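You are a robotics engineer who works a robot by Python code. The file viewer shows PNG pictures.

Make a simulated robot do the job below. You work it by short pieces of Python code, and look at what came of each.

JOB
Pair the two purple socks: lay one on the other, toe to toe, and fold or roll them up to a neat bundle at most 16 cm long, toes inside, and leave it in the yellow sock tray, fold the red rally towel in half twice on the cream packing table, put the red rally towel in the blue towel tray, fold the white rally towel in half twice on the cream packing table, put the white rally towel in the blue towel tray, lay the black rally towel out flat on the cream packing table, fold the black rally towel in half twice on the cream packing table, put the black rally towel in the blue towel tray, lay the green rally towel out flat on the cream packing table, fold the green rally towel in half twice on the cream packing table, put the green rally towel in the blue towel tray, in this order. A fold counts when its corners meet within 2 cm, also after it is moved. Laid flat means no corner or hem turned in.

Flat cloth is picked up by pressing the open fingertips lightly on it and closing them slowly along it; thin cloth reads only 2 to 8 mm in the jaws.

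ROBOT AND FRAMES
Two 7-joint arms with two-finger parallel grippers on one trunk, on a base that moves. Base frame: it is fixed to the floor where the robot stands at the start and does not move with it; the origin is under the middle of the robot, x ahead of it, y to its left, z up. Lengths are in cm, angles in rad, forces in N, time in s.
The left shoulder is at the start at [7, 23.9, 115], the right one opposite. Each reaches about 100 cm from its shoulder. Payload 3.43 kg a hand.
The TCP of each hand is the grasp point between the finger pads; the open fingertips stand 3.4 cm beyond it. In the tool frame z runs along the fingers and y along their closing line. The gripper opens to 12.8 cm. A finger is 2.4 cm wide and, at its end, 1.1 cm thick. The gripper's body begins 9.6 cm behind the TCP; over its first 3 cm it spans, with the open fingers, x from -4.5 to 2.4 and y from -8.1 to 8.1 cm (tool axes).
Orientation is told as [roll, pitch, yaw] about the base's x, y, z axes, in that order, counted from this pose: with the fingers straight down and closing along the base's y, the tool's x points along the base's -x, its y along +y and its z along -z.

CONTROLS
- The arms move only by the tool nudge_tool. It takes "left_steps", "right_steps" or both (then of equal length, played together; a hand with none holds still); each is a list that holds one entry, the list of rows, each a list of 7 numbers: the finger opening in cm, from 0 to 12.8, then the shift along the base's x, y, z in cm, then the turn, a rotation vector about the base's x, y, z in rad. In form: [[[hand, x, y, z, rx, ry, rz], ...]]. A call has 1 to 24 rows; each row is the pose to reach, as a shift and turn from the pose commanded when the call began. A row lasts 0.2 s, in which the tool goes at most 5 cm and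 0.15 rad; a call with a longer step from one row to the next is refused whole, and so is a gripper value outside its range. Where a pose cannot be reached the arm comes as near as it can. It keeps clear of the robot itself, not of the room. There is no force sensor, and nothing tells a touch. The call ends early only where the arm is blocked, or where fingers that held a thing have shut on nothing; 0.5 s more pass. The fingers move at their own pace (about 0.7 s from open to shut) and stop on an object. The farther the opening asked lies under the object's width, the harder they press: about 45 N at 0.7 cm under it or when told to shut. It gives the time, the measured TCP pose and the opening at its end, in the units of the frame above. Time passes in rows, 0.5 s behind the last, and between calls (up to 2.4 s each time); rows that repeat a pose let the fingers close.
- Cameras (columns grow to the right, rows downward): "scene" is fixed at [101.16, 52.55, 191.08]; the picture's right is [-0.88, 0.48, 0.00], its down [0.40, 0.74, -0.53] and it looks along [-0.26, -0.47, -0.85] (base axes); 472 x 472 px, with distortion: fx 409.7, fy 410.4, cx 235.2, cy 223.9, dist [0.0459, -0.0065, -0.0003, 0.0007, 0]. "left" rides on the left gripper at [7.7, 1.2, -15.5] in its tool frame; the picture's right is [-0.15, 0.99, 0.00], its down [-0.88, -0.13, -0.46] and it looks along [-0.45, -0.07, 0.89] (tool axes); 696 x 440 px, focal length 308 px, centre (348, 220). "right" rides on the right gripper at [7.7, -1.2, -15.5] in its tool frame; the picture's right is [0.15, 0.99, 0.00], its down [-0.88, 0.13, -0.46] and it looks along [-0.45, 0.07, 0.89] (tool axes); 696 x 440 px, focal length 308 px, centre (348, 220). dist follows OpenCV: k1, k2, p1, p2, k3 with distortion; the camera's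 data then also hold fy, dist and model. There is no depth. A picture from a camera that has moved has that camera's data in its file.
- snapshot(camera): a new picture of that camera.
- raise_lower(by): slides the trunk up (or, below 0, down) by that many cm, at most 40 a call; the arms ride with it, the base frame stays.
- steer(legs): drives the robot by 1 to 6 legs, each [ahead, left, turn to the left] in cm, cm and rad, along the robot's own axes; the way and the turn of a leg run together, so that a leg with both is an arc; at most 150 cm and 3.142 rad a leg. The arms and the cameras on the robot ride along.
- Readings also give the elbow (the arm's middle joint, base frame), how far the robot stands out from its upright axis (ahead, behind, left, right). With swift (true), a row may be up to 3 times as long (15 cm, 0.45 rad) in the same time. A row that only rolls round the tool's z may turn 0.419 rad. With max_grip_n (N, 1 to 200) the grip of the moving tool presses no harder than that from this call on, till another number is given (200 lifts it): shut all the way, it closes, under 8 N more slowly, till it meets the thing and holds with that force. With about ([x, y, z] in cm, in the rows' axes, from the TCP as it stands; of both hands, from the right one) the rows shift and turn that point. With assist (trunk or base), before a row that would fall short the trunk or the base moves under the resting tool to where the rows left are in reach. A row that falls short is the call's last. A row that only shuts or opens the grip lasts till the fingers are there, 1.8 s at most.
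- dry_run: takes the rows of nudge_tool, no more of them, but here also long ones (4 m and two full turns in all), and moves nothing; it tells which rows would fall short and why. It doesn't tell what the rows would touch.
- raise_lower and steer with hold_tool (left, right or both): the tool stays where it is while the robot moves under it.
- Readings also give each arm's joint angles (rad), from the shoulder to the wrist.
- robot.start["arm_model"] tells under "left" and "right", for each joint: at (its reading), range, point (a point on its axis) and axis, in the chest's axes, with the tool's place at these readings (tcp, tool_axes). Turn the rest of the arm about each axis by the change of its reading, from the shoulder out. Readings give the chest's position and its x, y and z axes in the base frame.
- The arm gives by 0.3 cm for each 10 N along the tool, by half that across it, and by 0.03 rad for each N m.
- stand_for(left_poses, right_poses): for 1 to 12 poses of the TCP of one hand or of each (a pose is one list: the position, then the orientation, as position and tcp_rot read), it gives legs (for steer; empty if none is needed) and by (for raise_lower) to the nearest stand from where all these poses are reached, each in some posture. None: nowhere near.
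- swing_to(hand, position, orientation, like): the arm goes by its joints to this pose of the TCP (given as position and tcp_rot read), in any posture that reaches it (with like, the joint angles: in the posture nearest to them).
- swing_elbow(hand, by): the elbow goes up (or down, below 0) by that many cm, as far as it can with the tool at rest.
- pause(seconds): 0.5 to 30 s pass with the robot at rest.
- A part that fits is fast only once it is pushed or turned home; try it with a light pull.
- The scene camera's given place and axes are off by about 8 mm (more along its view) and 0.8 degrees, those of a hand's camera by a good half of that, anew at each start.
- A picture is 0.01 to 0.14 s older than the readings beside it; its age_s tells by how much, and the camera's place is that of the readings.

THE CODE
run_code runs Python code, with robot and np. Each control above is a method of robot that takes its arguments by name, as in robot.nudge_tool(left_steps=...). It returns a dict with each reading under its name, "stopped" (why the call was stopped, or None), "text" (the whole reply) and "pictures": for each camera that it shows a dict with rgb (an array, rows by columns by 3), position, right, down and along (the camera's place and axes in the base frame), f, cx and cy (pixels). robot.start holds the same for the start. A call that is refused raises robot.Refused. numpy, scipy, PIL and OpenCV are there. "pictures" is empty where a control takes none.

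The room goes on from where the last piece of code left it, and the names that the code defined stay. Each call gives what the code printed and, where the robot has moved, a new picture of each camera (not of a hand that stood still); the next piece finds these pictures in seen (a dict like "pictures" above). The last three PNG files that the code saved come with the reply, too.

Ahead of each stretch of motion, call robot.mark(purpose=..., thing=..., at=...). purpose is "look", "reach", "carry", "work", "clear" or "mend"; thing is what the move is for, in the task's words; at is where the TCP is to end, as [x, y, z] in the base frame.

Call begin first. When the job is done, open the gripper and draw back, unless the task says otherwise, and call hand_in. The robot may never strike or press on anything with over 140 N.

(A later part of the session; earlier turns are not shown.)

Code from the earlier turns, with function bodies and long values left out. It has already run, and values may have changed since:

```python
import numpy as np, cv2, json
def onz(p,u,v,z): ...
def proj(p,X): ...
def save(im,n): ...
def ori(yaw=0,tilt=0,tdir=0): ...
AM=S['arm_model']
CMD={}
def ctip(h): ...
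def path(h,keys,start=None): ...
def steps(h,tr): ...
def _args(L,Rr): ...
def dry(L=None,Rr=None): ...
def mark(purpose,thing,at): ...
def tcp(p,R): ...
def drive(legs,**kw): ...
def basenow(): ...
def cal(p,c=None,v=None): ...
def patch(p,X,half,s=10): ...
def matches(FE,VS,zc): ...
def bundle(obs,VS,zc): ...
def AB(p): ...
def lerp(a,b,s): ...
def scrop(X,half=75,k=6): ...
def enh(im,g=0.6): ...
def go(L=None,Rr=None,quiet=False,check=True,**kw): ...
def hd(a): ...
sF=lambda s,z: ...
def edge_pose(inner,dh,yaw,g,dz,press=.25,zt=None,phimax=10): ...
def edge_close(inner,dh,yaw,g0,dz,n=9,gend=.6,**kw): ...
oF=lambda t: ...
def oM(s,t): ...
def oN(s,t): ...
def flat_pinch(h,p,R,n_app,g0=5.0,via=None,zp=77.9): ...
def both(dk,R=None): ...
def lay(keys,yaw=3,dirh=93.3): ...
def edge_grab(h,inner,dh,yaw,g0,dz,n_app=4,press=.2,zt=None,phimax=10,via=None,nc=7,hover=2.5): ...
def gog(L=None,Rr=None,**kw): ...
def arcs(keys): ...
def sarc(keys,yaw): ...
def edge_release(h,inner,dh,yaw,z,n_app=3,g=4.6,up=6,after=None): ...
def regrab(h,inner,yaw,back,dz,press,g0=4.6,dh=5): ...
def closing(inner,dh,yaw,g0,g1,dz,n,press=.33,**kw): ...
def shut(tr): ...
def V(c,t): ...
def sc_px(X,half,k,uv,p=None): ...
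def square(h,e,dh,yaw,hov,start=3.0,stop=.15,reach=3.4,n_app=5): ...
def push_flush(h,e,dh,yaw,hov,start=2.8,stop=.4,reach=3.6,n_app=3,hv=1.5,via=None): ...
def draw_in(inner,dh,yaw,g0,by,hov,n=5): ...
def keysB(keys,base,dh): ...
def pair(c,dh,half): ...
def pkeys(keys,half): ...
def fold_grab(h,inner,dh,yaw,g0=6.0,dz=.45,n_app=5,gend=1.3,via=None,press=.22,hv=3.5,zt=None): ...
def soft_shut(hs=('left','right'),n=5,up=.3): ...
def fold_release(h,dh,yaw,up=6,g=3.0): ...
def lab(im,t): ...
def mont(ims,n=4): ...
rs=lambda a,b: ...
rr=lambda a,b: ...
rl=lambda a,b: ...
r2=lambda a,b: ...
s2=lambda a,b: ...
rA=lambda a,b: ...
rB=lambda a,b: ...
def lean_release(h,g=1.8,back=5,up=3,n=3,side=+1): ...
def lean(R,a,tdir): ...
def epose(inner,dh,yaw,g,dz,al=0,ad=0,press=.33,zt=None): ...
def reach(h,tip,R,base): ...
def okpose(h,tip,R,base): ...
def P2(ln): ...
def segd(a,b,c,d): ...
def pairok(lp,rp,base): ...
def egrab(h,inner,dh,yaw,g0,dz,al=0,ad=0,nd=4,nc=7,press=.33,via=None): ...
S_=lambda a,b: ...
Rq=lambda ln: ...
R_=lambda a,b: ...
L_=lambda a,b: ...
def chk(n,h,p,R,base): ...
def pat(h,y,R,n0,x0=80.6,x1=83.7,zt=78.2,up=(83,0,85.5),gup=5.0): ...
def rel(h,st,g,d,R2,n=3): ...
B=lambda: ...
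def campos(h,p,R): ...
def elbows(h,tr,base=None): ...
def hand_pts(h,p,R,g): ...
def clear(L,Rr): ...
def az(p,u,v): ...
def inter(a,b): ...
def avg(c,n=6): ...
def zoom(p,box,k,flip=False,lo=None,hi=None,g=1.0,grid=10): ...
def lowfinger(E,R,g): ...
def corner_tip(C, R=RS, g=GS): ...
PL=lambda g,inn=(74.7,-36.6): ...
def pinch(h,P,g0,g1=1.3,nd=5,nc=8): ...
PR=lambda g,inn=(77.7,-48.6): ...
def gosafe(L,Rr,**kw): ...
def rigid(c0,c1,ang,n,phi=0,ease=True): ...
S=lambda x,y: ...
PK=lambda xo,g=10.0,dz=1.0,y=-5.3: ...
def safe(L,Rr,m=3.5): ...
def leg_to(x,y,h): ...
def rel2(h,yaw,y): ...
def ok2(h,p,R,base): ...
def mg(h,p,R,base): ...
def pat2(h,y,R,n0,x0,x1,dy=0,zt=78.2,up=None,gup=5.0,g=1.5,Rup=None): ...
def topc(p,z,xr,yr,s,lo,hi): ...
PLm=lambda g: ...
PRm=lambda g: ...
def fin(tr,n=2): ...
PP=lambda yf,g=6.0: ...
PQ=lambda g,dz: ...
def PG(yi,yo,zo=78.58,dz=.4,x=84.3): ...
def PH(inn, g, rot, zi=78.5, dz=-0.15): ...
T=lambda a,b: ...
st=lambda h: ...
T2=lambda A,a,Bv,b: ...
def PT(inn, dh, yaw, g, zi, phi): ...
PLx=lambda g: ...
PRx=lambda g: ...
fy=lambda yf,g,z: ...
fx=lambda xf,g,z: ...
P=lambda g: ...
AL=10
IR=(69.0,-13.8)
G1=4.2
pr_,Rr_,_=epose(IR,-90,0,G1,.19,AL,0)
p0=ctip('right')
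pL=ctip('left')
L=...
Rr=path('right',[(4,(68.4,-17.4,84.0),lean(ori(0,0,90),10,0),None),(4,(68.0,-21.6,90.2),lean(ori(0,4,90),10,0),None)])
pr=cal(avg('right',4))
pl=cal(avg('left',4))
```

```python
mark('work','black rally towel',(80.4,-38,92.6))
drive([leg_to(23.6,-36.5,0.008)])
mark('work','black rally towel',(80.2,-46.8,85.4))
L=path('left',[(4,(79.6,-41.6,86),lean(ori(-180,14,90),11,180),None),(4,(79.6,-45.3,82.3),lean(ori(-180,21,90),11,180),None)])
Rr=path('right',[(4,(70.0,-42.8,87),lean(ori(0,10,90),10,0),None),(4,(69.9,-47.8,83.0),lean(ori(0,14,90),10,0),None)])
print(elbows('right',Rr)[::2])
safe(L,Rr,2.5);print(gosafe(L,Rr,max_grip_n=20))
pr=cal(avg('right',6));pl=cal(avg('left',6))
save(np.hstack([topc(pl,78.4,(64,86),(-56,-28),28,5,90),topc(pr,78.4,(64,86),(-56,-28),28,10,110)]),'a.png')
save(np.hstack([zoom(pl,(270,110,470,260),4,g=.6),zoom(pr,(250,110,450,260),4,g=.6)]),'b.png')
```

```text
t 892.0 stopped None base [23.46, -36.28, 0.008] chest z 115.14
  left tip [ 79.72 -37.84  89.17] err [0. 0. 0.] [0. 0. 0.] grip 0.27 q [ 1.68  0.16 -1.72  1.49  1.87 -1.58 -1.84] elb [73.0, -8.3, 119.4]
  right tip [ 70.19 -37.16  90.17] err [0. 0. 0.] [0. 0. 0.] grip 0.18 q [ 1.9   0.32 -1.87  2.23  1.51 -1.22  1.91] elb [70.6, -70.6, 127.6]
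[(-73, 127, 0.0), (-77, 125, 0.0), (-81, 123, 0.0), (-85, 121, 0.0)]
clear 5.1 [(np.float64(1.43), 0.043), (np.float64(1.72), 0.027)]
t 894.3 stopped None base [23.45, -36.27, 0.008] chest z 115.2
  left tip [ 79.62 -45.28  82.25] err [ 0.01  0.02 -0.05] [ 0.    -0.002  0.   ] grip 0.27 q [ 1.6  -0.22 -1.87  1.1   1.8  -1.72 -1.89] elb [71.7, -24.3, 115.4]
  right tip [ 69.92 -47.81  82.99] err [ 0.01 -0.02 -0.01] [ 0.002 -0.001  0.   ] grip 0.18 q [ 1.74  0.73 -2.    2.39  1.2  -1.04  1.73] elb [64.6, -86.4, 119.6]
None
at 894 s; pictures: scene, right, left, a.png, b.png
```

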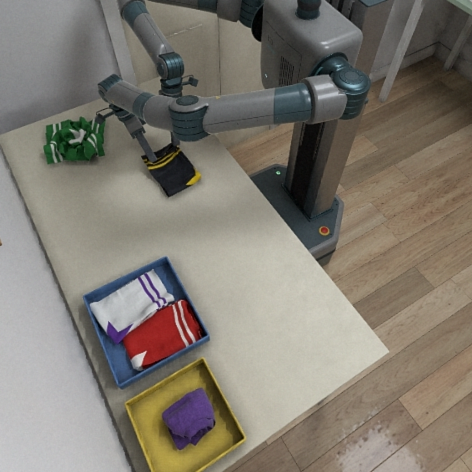

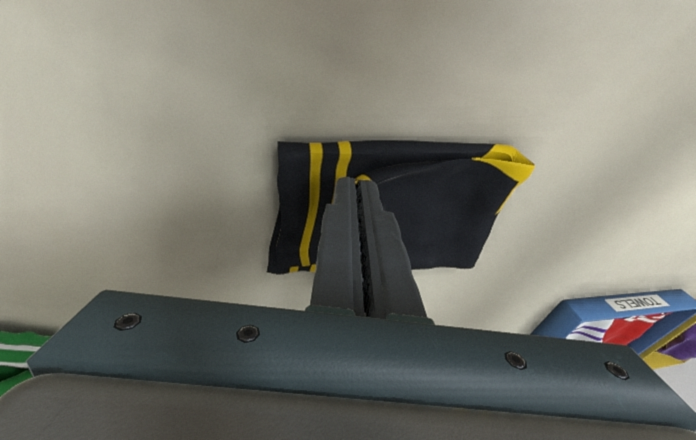

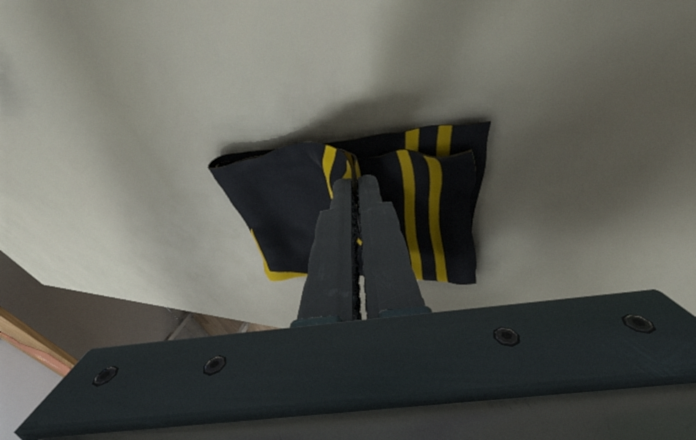

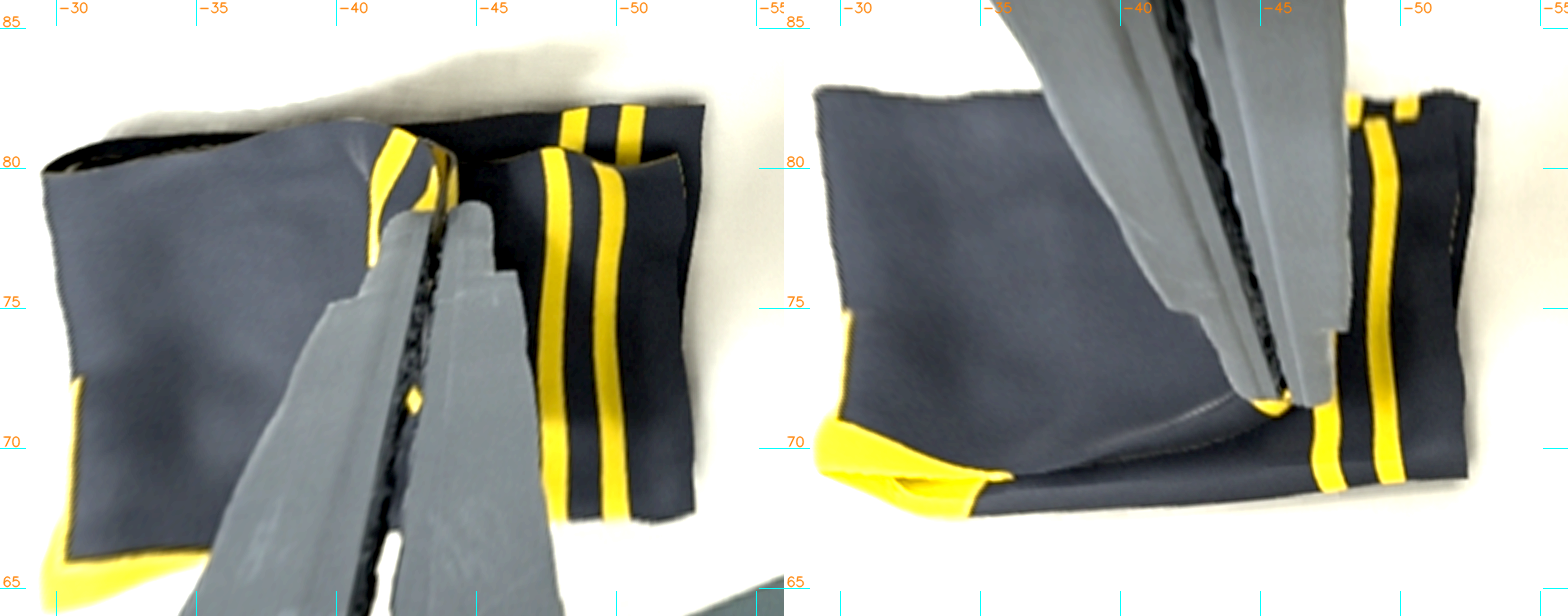

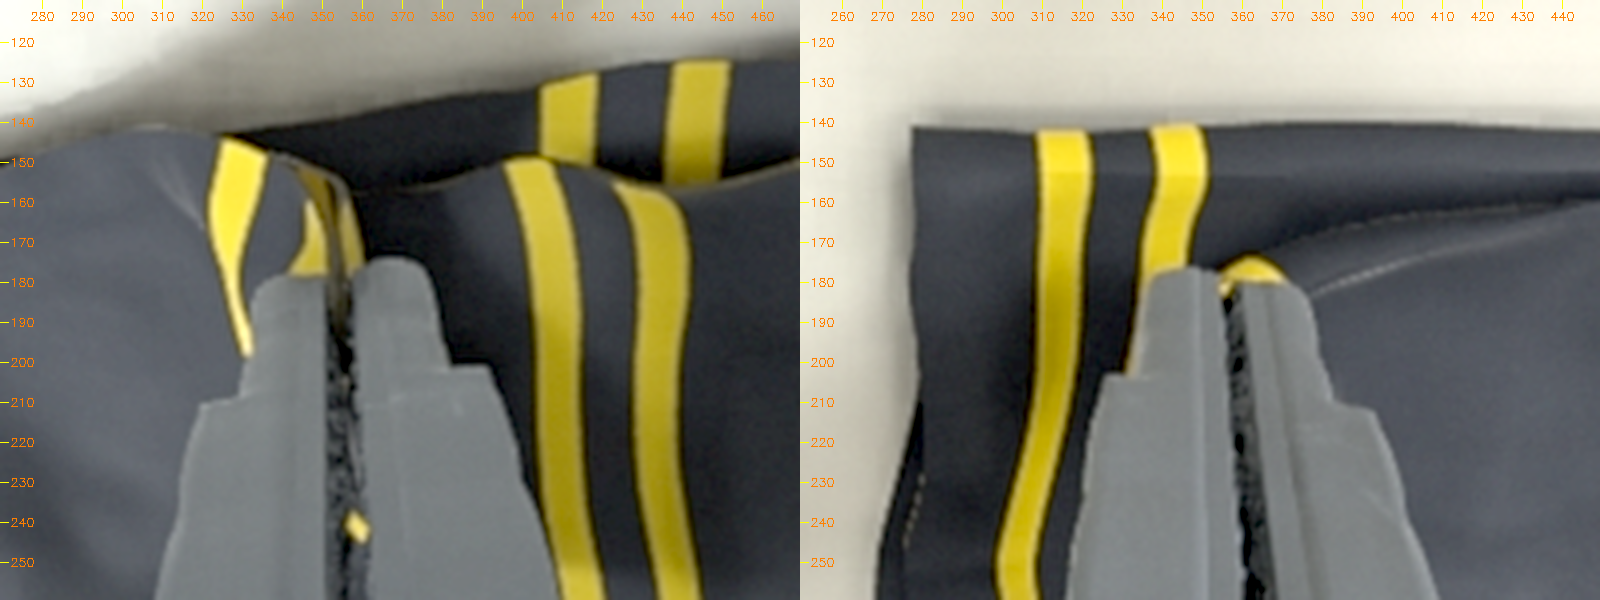

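```python
print([onz(pl,330,145,z).round(2) for z in (81.3,81.8,82.3)],pl['position'].round(1))
mark('work','black rally towel',(80.1,-49.2,83.1))
xl=79.6+(82.0-onz(pl,330,145,81.8)[0]);xl=float(np.clip(xl,78.8,79.8));print(xl)
L=path('left',[(4,(xl,-47.9,80.1),lean(ori(-180,22,90),11,180),None)])
Rr=path('right',[(4,(69.9,-50.2,80.9),lean(ori(0,14,90),10,0),None)])
safe(L,Rr,2.5);print(gosafe(L,Rr,max_grip_n=20))
pr=cal(avg('right',6));pl=cal(avg('left',6))
save(np.hstack([topc(pl,78.9,(64,86),(-56,-28),28,5,90),topc(pr,78.9,(64,86),(-56,-28),28,10,110)]),'a.png')
save(np.hstack([zoom(pl,(270,110,470,260),4,g=.6),zoom(pr,(250,110,450,260),4,g=.6)]),'b.png')
```

```text
[array([ 82.7 , -43.98,  81.3 ]), array([ 82.93, -44.24,  81.8 ]), array([ 83.16, -44.51,  82.3 ])] [ 90.2 -52.6  97.6]
78.8
clear 4.2 [(np.float64(0.89), 0.004), (np.float64(0.8), 0.0)]
t 896.2 stopped None base [23.45, -36.27, 0.008] chest z 115.23
  left tip [ 78.81 -47.85  80.1 ] err [ 0.02  0.03 -0.  ] [0.005 0.002 0.003] grip 0.27 q [ 1.55 -0.3  -1.88  1.    1.78 -1.73 -1.91] elb [70.5, -27.7, 113.4]
  right tip [ 69.97 -50.26  80.86] err [ 0.06 -0.07 -0.04] [ 0.004 -0.001  0.001] grip 0.18 q [ 1.7   0.79 -2.03  2.39  1.15 -1.02  1.68] elb [63.0, -88.6, 118.0]
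None
at 896 s; pictures: scene, right, left, a.png, b.png
```

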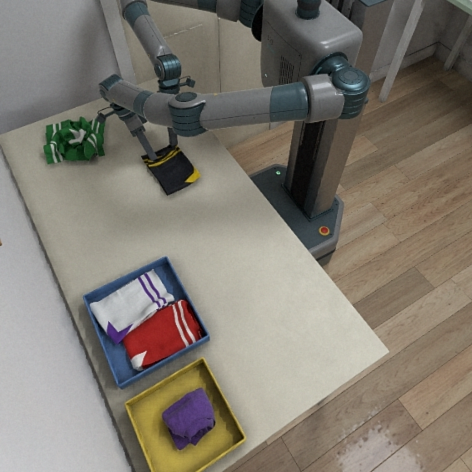

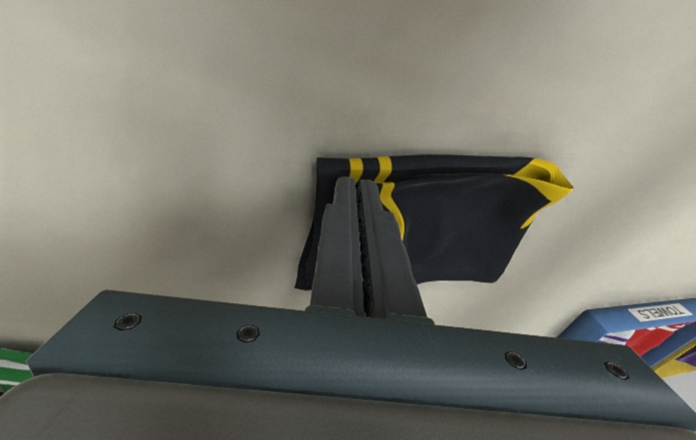

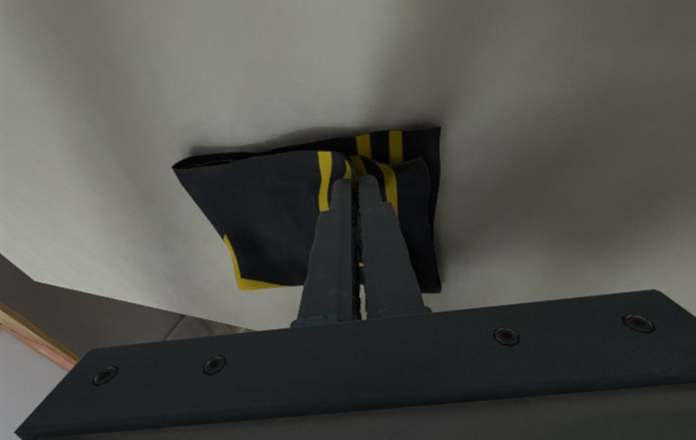

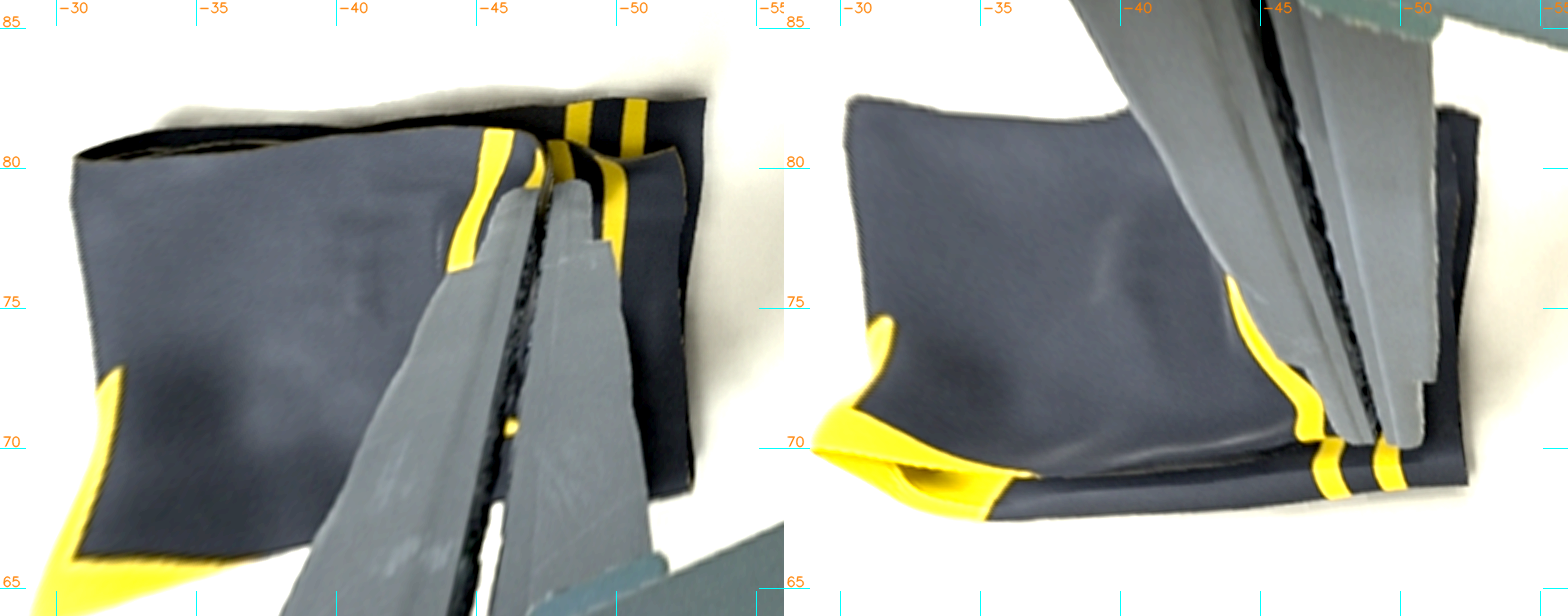

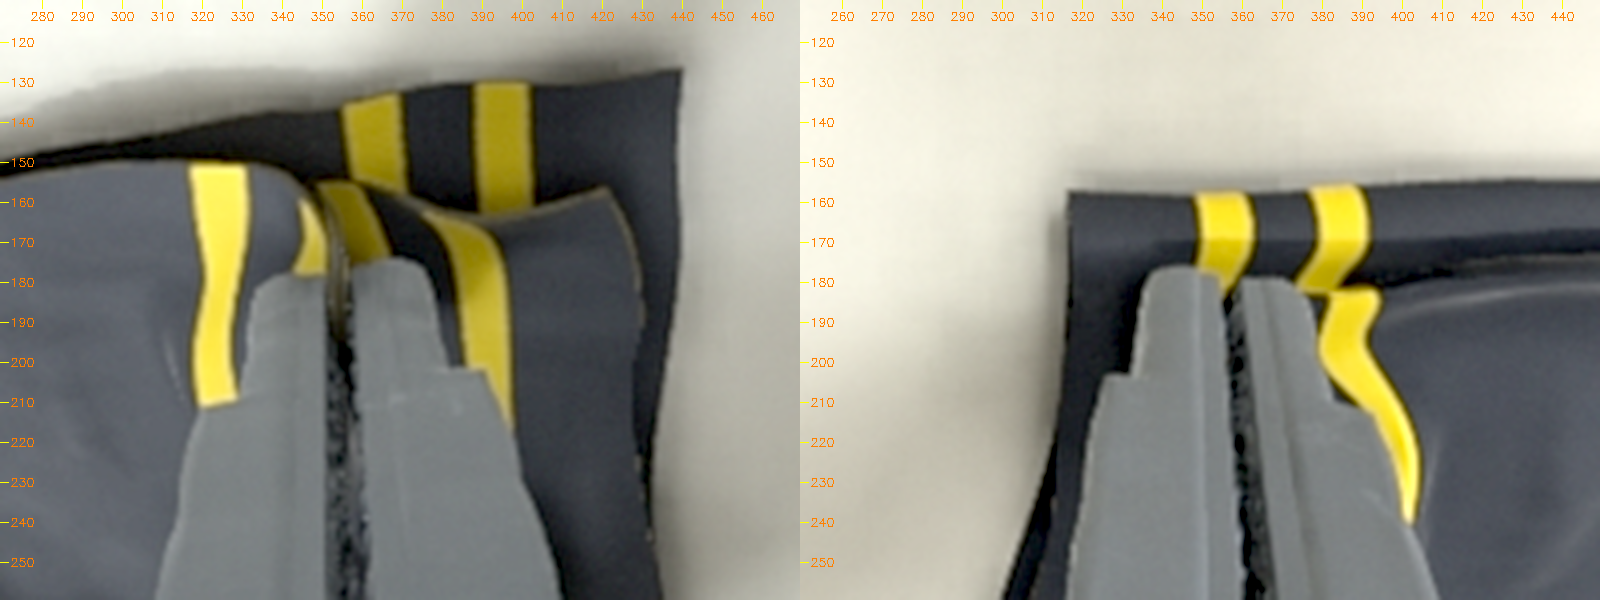

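```python
mark('work','black rally towel',(79.6,-50,83.2))
L=path('left',[(3,(78.95,-48.7,80.15),lean(ori(-180,21,90),10,180),None)])
Rr=path('right',[(3,(69.1,-50.6,80.9),None,None)])
safe(L,Rr,2.5);print(gosafe(L,Rr,max_grip_n=20,quiet=True))
PRE=(cal(avg('left',3)),cal(avg('right',3)))
mark('clear','black rally towel',(79.8,-49,90.5))
L=rel('left',st('left'),2.8,np.array([.7,-1.4,5.0]),lean(ori(-180,15,90),11,180))
Rr=rel('right',st('right'),2.6,np.array([-.6,-0.8,4.5]),lean(ori(0,10,90),10,0))
L+=path('left',[(3,(79.6,-48.5,87),lean(ori(-180,6,90),11,180),4.5)],start=L[-1])
Rr+=path('right',[(3,(68.6,-49,87.5),lean(ori(0,4,90),10,0),4.5)],start=Rr[-1])
safe(L,Rr,2);print(gosafe(L,Rr,max_grip_n=20))
pr=cal(avg('right',6));pl=cal(avg('left',6))
save(np.hstack([topc(pl,78.9,(64,86),(-56,-28),28,5,90),topc(pr,78.9,(64,86),(-56,-28),28,10,110)]),'a.png')
u,v=proj(pl,(80,-51,79)).astype(int);u2,v2=proj(pr,(72,-51,79)).astype(int)
save(np.hstack([zoom(pl,(u-70,v-45,u+50,v+85),6,g=.6,lo=3,hi=100),zoom(pr,(u2-50,v2-55,u2+70,v2+75),6,g=.6,lo=5,hi=120)]),'b.png')
save(np.hstack([topc(PRE[0],78.9,(64,86),(-56,-36),28,5,90),topc(PRE[1],78.9,(64,86),(-56,-36),28,10,110)]),'c.png')
```

```text
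clear 4.4 [(np.float64(0.25), 0.008), (np.float64(0.3), 0)]
None
clear 5.0 [(np.float64(1.92), 0.052), (np.float64(1.7), 0.035)]
t 899.8 stopped None base [23.45, -36.27, 0.008] chest z 115.21
  left tip [ 79.59 -48.46  87.05] err [-0.03  0.03  0.05] [ 0.003 -0.004 -0.   ] grip 4.56 q [ 1.64 -0.1  -1.72  1.24  1.84 -1.6  -1.84] elb [72.7, -19.6, 117.6]
  right tip [ 68.65 -49.01  87.54] err [ 0.05 -0.02  0.04] [ 0.003 -0.     0.003] grip 4.5 q [ 1.88  0.63 -1.97  2.42  1.37 -1.21  1.81] elb [66.0, -82.8, 125.0]
None
at 900 s; pictures: scene, right, left, a.png, b.png, c.png
```

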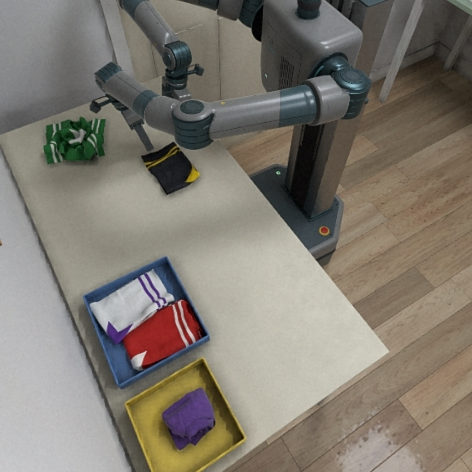

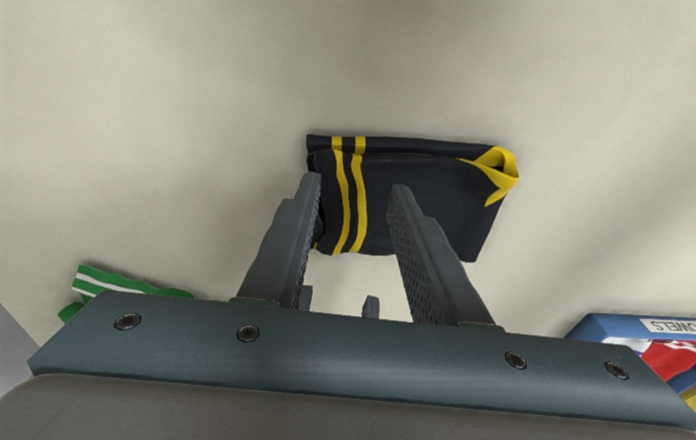

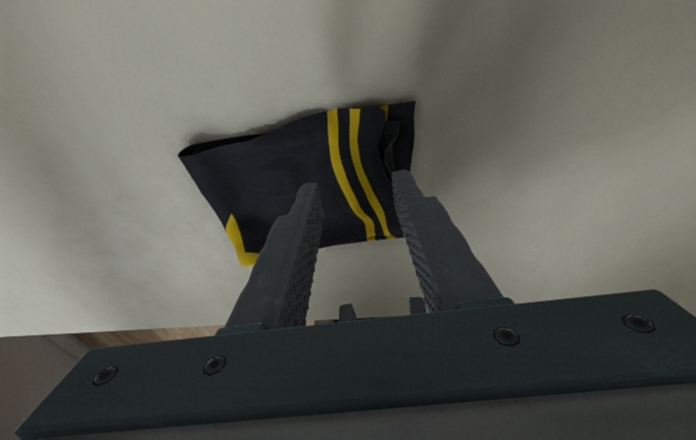

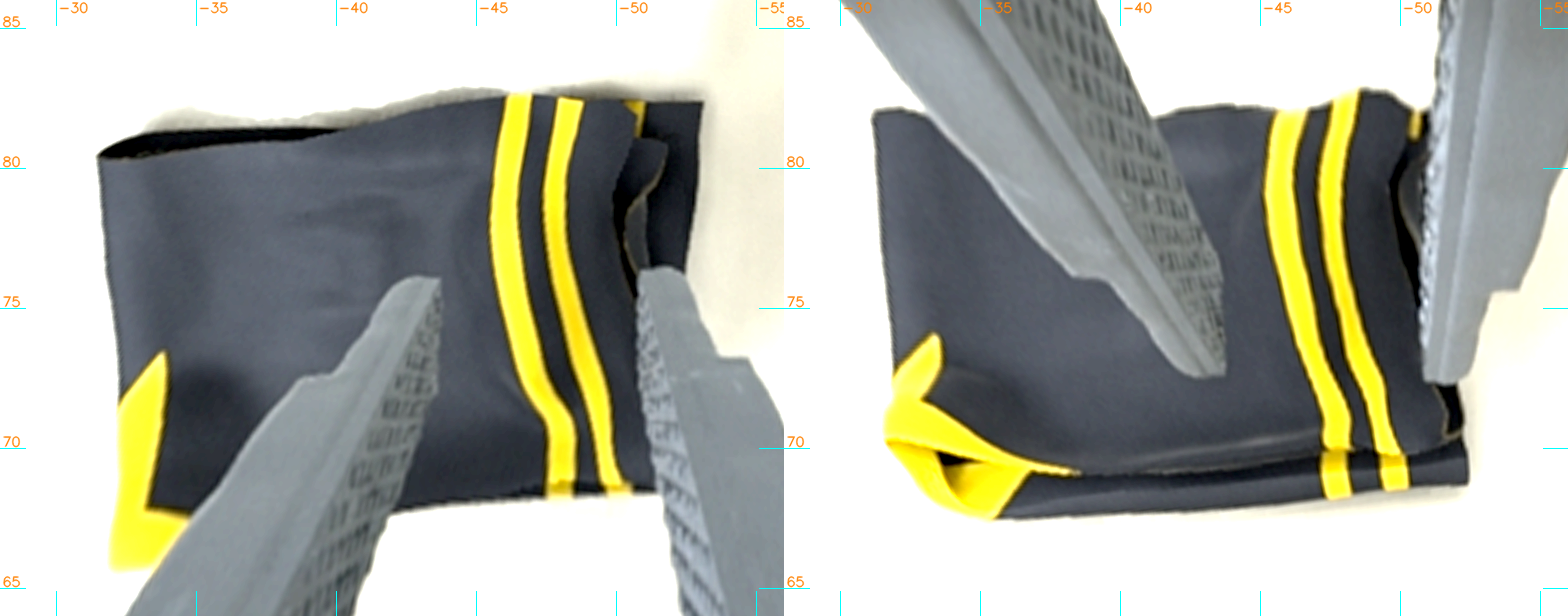

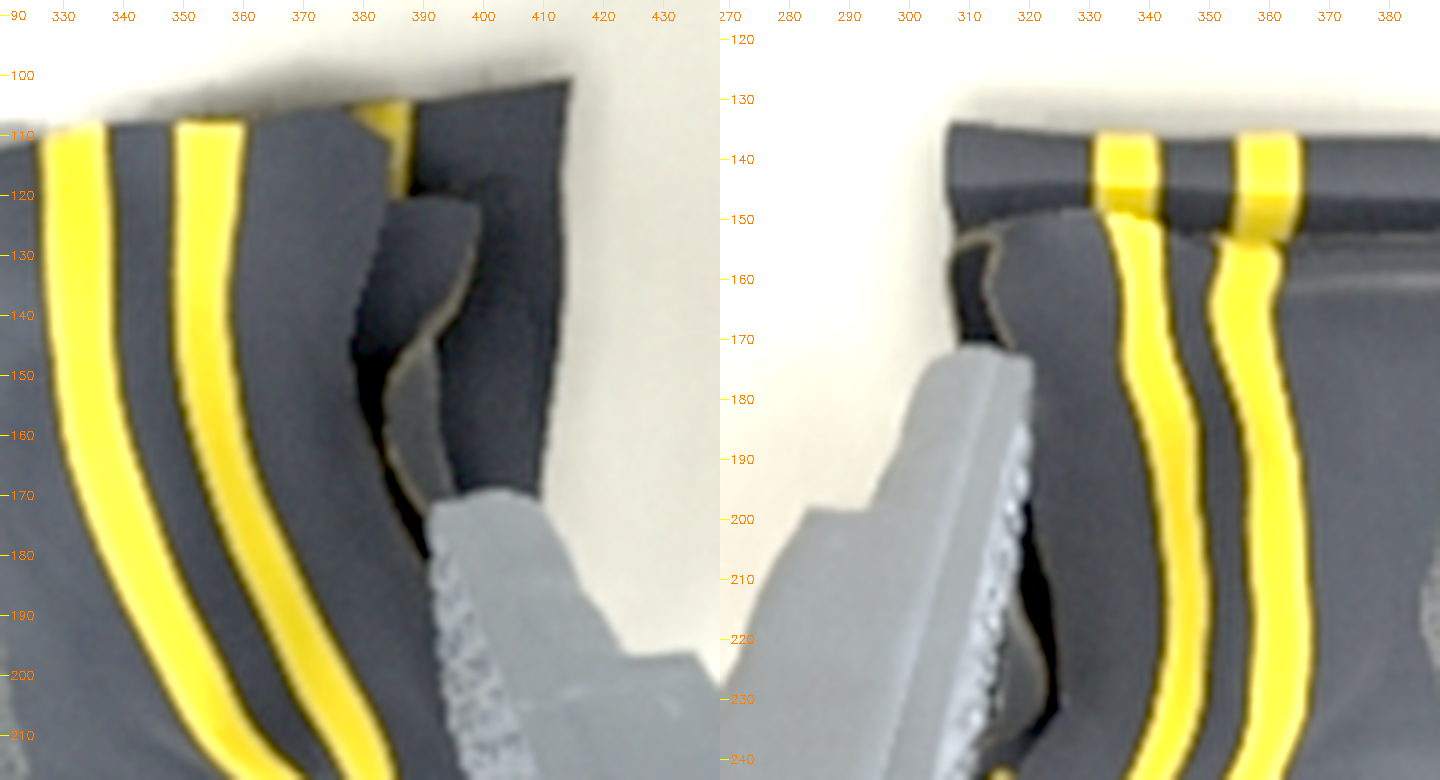

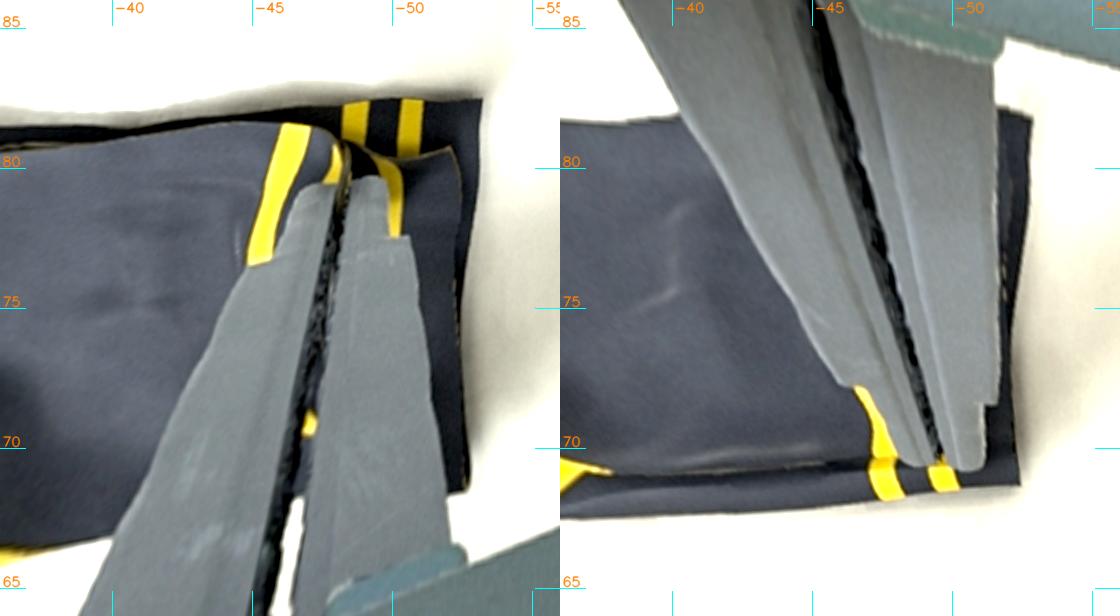

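```python
s=cal(avg('scene',10))
u2,v2=proj(pr,(81,-50,79.5)).astype(int);u,v=proj(s,(78,-48,79)).astype(int)
save(np.hstack([zoom(pr,(u2-25,v2-50,u2+45,v2+20),11,g=.55,lo=3,hi=130),zoom(s,(u-28,v-25,u+27,v+30),14,g=.55)]),'a.png')
print(pl['position'],pr['position'])
```

```text
[ 90.44314369 -51.18297853 103.70709626] [ 58.03222271 -51.73639469 104.69300018]
at 900 s; pictures: a.png
```

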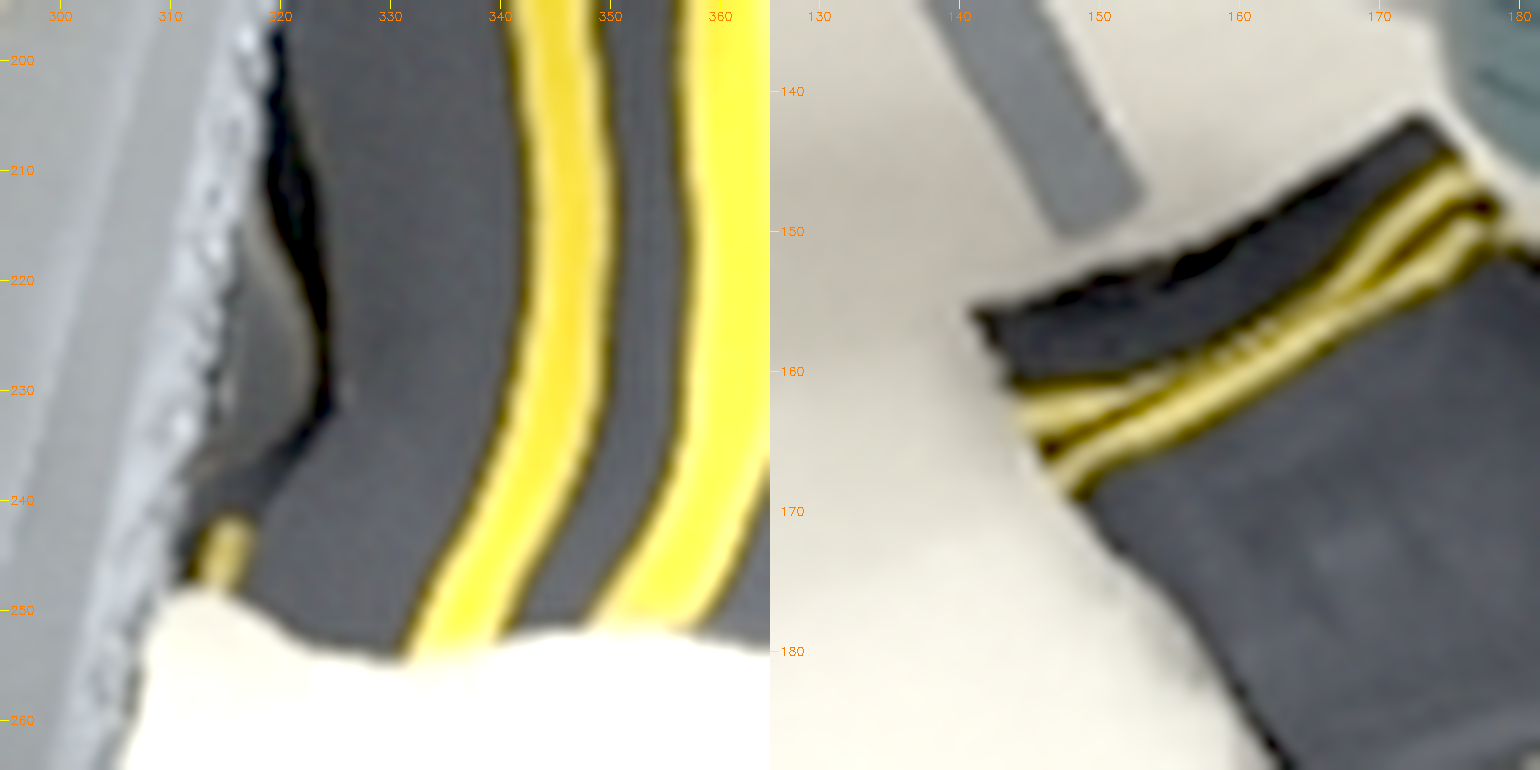

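```python
print('top s1 end',T((354.5,107.5),(335.5,254)))
print('top s2 end',T((332,108),(353,251.5)))
print('C1',T((384,111),(316.5,249.5)),T((384,111),(322,253.5)))
print('C1 lip apex',T((378,145),(325,231)))
print('C2 lip apex',T((384,155),(323,228)))
print('top tube corner (right cam only)',[onz(pr,308,156,z).round(2) for z in (79.5,80.2)])
print('C4',onz(pl,414.5,101,78.6),'C2',[onz(pl,399,122,z).round(2) for z in (79.4,80.2)])
```

```text
top s1 end (array([ 82.54, -48.24,  79.02]), 0.16)
top s2 end (array([ 82.53, -46.23,  78.35]), 0.25)
C1 (array([ 81.98, -50.5 ,  79.14]), 0.19) (array([ 82.11, -50.18,  79.59]), 0.51)
C1 lip apex (array([ 79.18, -49.79,  79.13]), 0.13)
C2 lip apex (array([ 78.42, -50.15,  79.59]), 0.2)
top tube corner (right cam only) [array([ 70.47, -52.14,  79.5 ]), array([ 70.13, -52.13,  80.2 ])]
C4 [ 82.25590201 -53.10837294  78.6       ] C2 [array([ 81.05, -51.79,  79.4 ]), array([ 81.35, -51.77,  80.2 ])]
at 900 s; pictures: none, as the robot has not moved
```

```python
mark('mend','black rally towel',(79.8,-47.3,82.3))
def P(g):
    zi=78.45+.4*np.clip((2.0-g)/1.4,0,1)
    p,R,g=PT((79.2,-47.5),90,-180,g,zi,9)
    return p+[0,0,.07],lean(R,5,180),g
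p0,R0,_=P(4.0)
L=path('left',[(5,p0+[0,0,3],R0,4.0),(4,p0,R0,4.0)])+[P(g) for g in np.linspace(4.0,.6,9)[1:]]
L=fin(L)
safe(L,None,2);print(gosafe(L,None,max_grip_n=20))
pr=cal(avg('right',4));pl=cal(avg('left',4))
save(np.hstack([topc(pl,78.9,(64,86),(-56,-36),28,5,90),topc(pr,78.9,(64,86),(-56,-36),28,10,110)]),'a.png')
save(zoom(pl,(290,110,450,250),6,g=.6,lo=3,hi=110),'b.png')
```

```text
clear 5.7 [(np.float64(1.11), 0.056)]
t 904.5 stopped None base [23.45, -36.27, 0.008] chest z 115.3
  left tip [ 79.14 -47.73  79.4 ] err [-0.05  0.06 -0.03] [0.003 0.002 0.001] grip 0.24 q [ 1.52  0.1  -1.75  1.53  1.64 -1.25 -1.73] elb [73.3, -11.2, 112.6]
  right tip [ 68.66 -48.99  87.54] err [ 0.05 -0.    0.04] [ 0.002 -0.003  0.002] grip 4.5 q [ 1.87  0.63 -1.97  2.43  1.37 -1.22  1.82] elb [66.0, -82.8, 125.0]
None
at 905 s; pictures: scene, left, a.png, b.png
```

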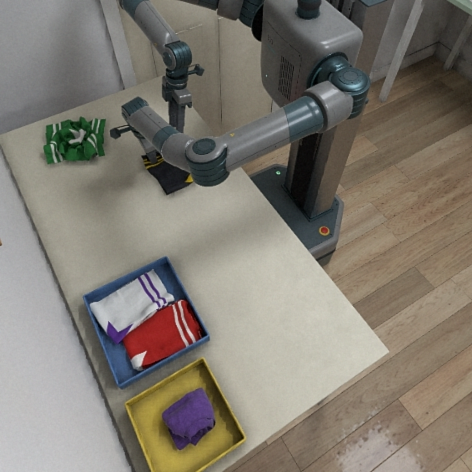

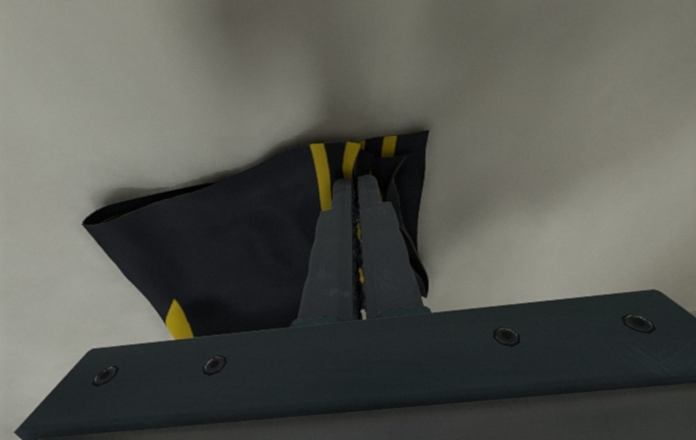

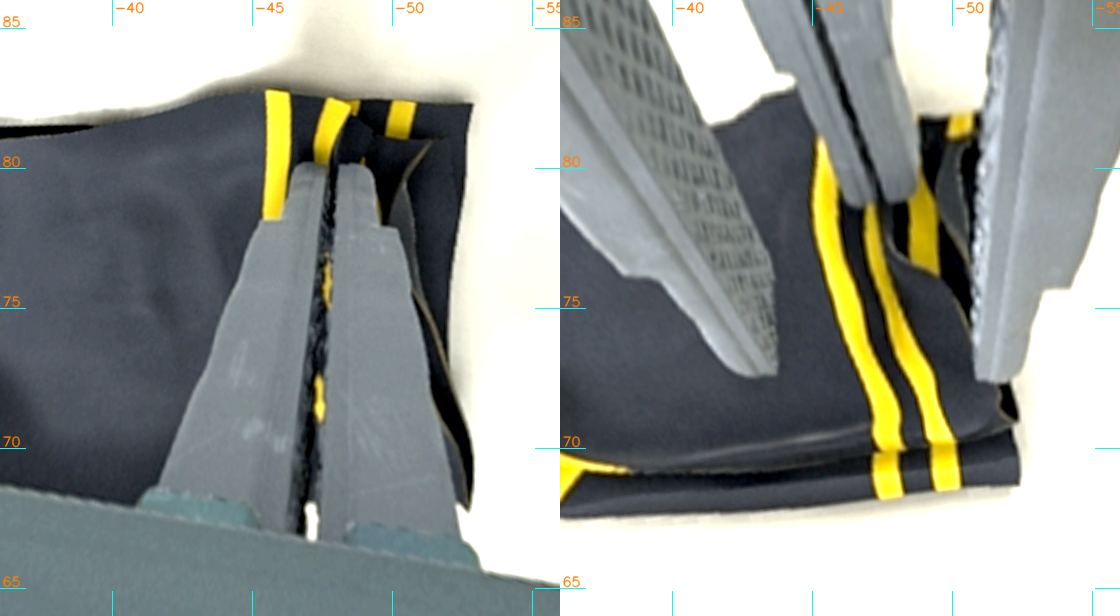

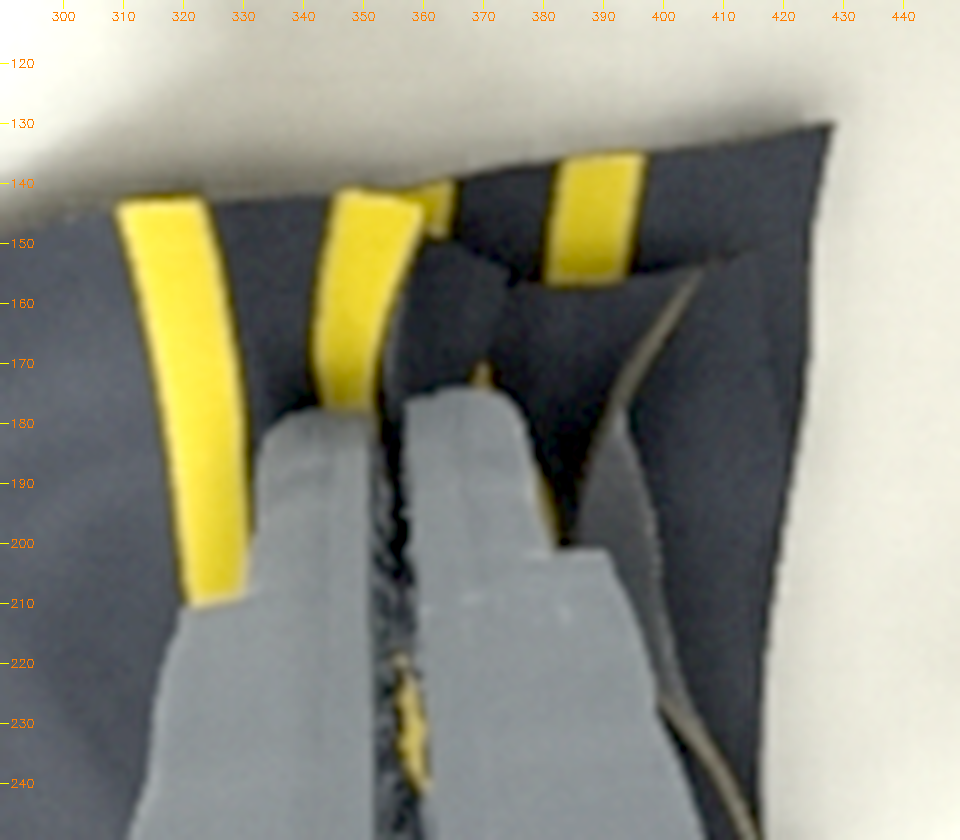

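```python
mark('mend','black rally towel',(79.3,-51.3,83))
L=path('left',[(3,(79.15,-48.7,79.6),lean(ori(-180,3,90),6,180),None),(4,(79.0,-50.35,79.75),lean(ori(-180,15,90),6,180),None)])
safe(L,None,2);print(gosafe(L,None,max_grip_n=20))
pr=cal(avg('right',4));pl=cal(avg('left',4))
save(np.hstack([topc(pl,78.9,(64,86),(-56,-28),28,5,90),topc(pr,78.9,(64,86),(-56,-28),28,10,110)]),'a.png')
save(zoom(pl,(290,110,450,250),6,g=.6,lo=3,hi=110),'b.png')
```

```text
clear 6.1 [(np.float64(0.64), 0.07)]
t 906.6 stopped None base [23.45, -36.27, 0.008] chest z 115.3
  left tip [ 79.02 -50.26  79.74] err [ 0.01  0.09 -0.01] [ 0.    -0.004  0.002] grip 0.24 q [ 1.56 -0.25 -1.84  1.13  1.72 -1.6  -1.8 ] elb [71.2, -25.8, 114.0]
  right tip [ 68.68 -48.94  87.54] err [0.07 0.05 0.04] [ 0.002 -0.003  0.002] grip 4.5 q [ 1.87  0.63 -1.97  2.43  1.37 -1.22  1.82] elb [66.1, -82.7, 125.1]
None
at 907 s; pictures: scene, left, a.png, b.png
```

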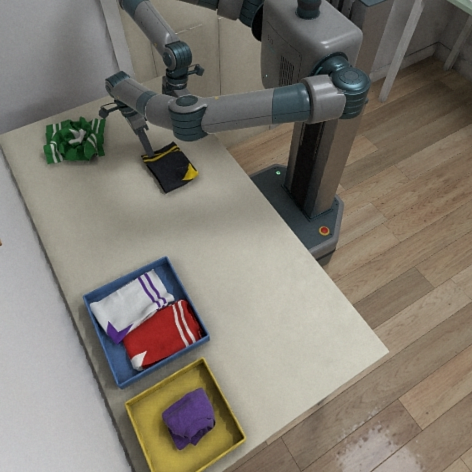

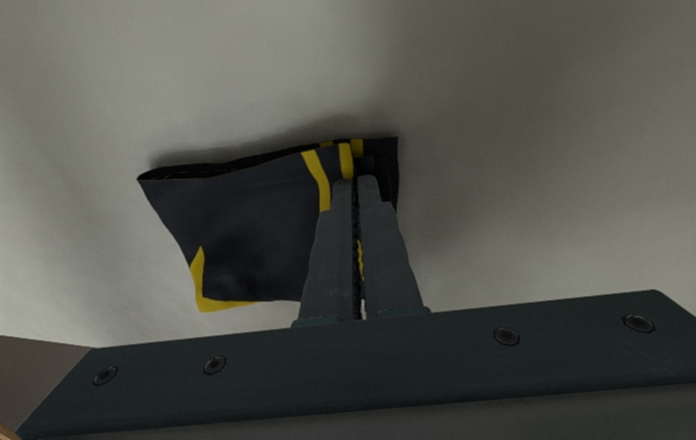

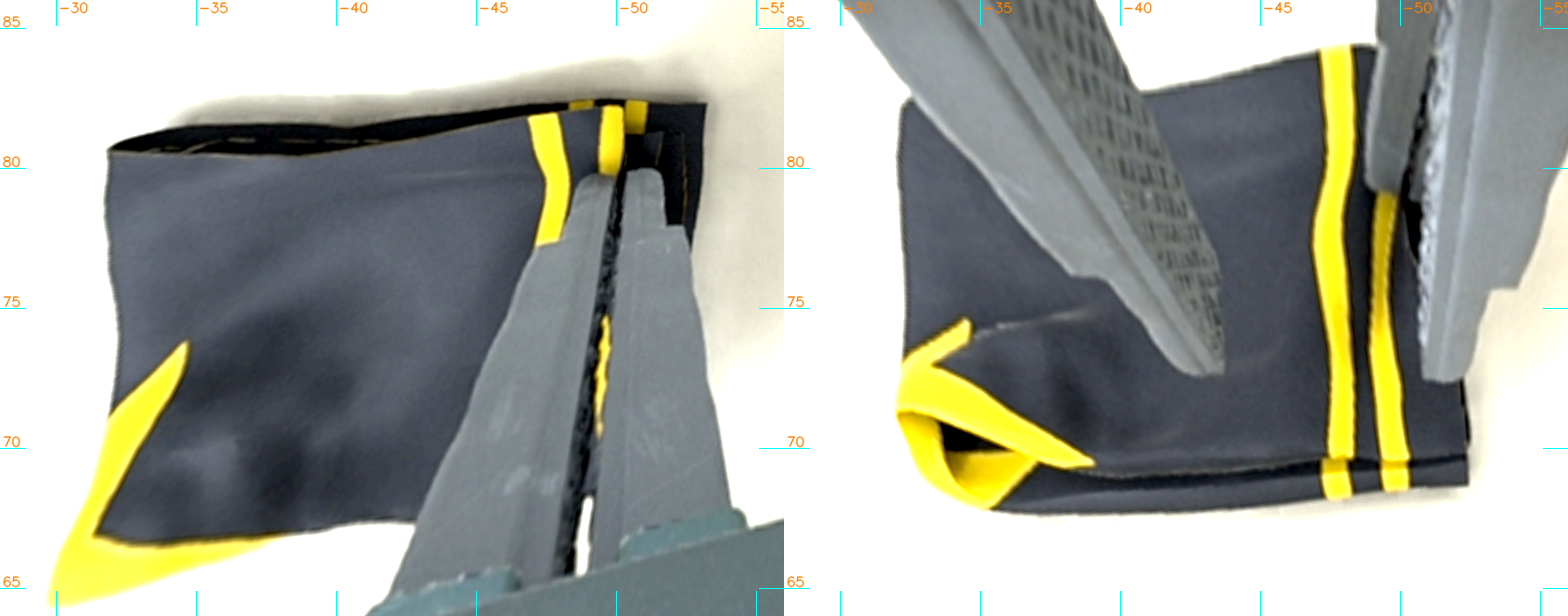

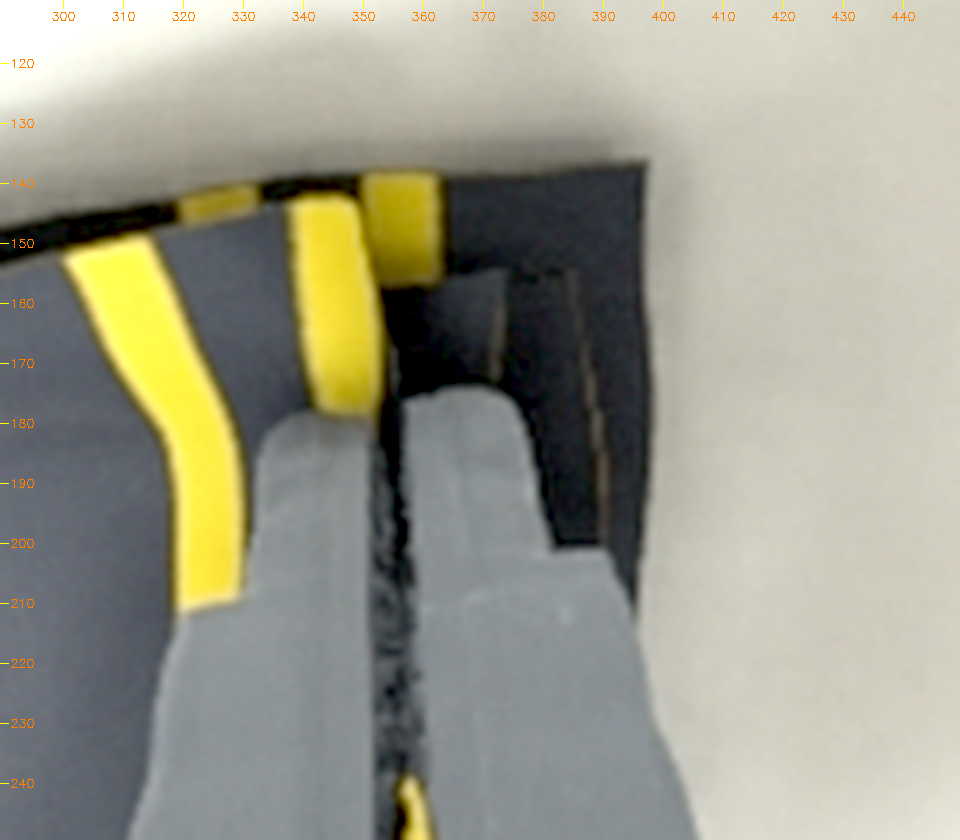

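```python
mark('clear','black rally towel',(79.6,-48.5,89.4))
L=path('left',[(2,(78.35,-50.55,79.75),None,None)])
L+=rel('left',L[-1],2.4,np.array([.3,-1.2,4.2]),lean(ori(-180,10,90),6,180))
L+=path('left',[(3,(79.3,-48,86),lean(ori(-180,2,90),6,180),3.0)],start=L[-1])
safe(L,None,2);print(gosafe(L,None,max_grip_n=20))
pr=cal(avg('right',6));pl=cal(avg('left',6))
save(np.hstack([topc(pl,78.9,(64,86),(-56,-28),28,5,90),topc(pr,78.9,(64,86),(-56,-28),28,10,110)]),'a.png')
u,v=proj(pl,(80,-51,79)).astype(int);u2,v2=proj(pr,(79,-50,79.5)).astype(int)
save(np.hstack([zoom(pl,(u-60,v-45,u+40,v+55),8,g=.6,lo=3,hi=100),zoom(pr,(u2-30,v2-70,u2+70,v2+30),8,g=.6,lo=5,hi=120)]),'b.png')
```

```text
clear 5.0 [(np.float64(1.62), 0.047)]
t 909.6 stopped None base [23.45, -36.27, 0.008] chest z 115.13
  left tip [ 79.33 -47.98  86.03] err [0.02 0.03 0.03] [-0.004 -0.002  0.001] grip 3.06 q [ 1.65 -0.02 -1.73  1.41  1.76 -1.47 -1.74] elb [73.1, -16.3, 117.8]
  right tip [ 68.61 -49.01  87.52] err [-0.   -0.02  0.02] [ 0.003 -0.003  0.003] grip 4.5 q [ 1.88  0.63 -1.97  2.43  1.37 -1.22  1.82] elb [66.0, -82.8, 125.0]
None
at 910 s; pictures: scene, left, a.png, b.png
```

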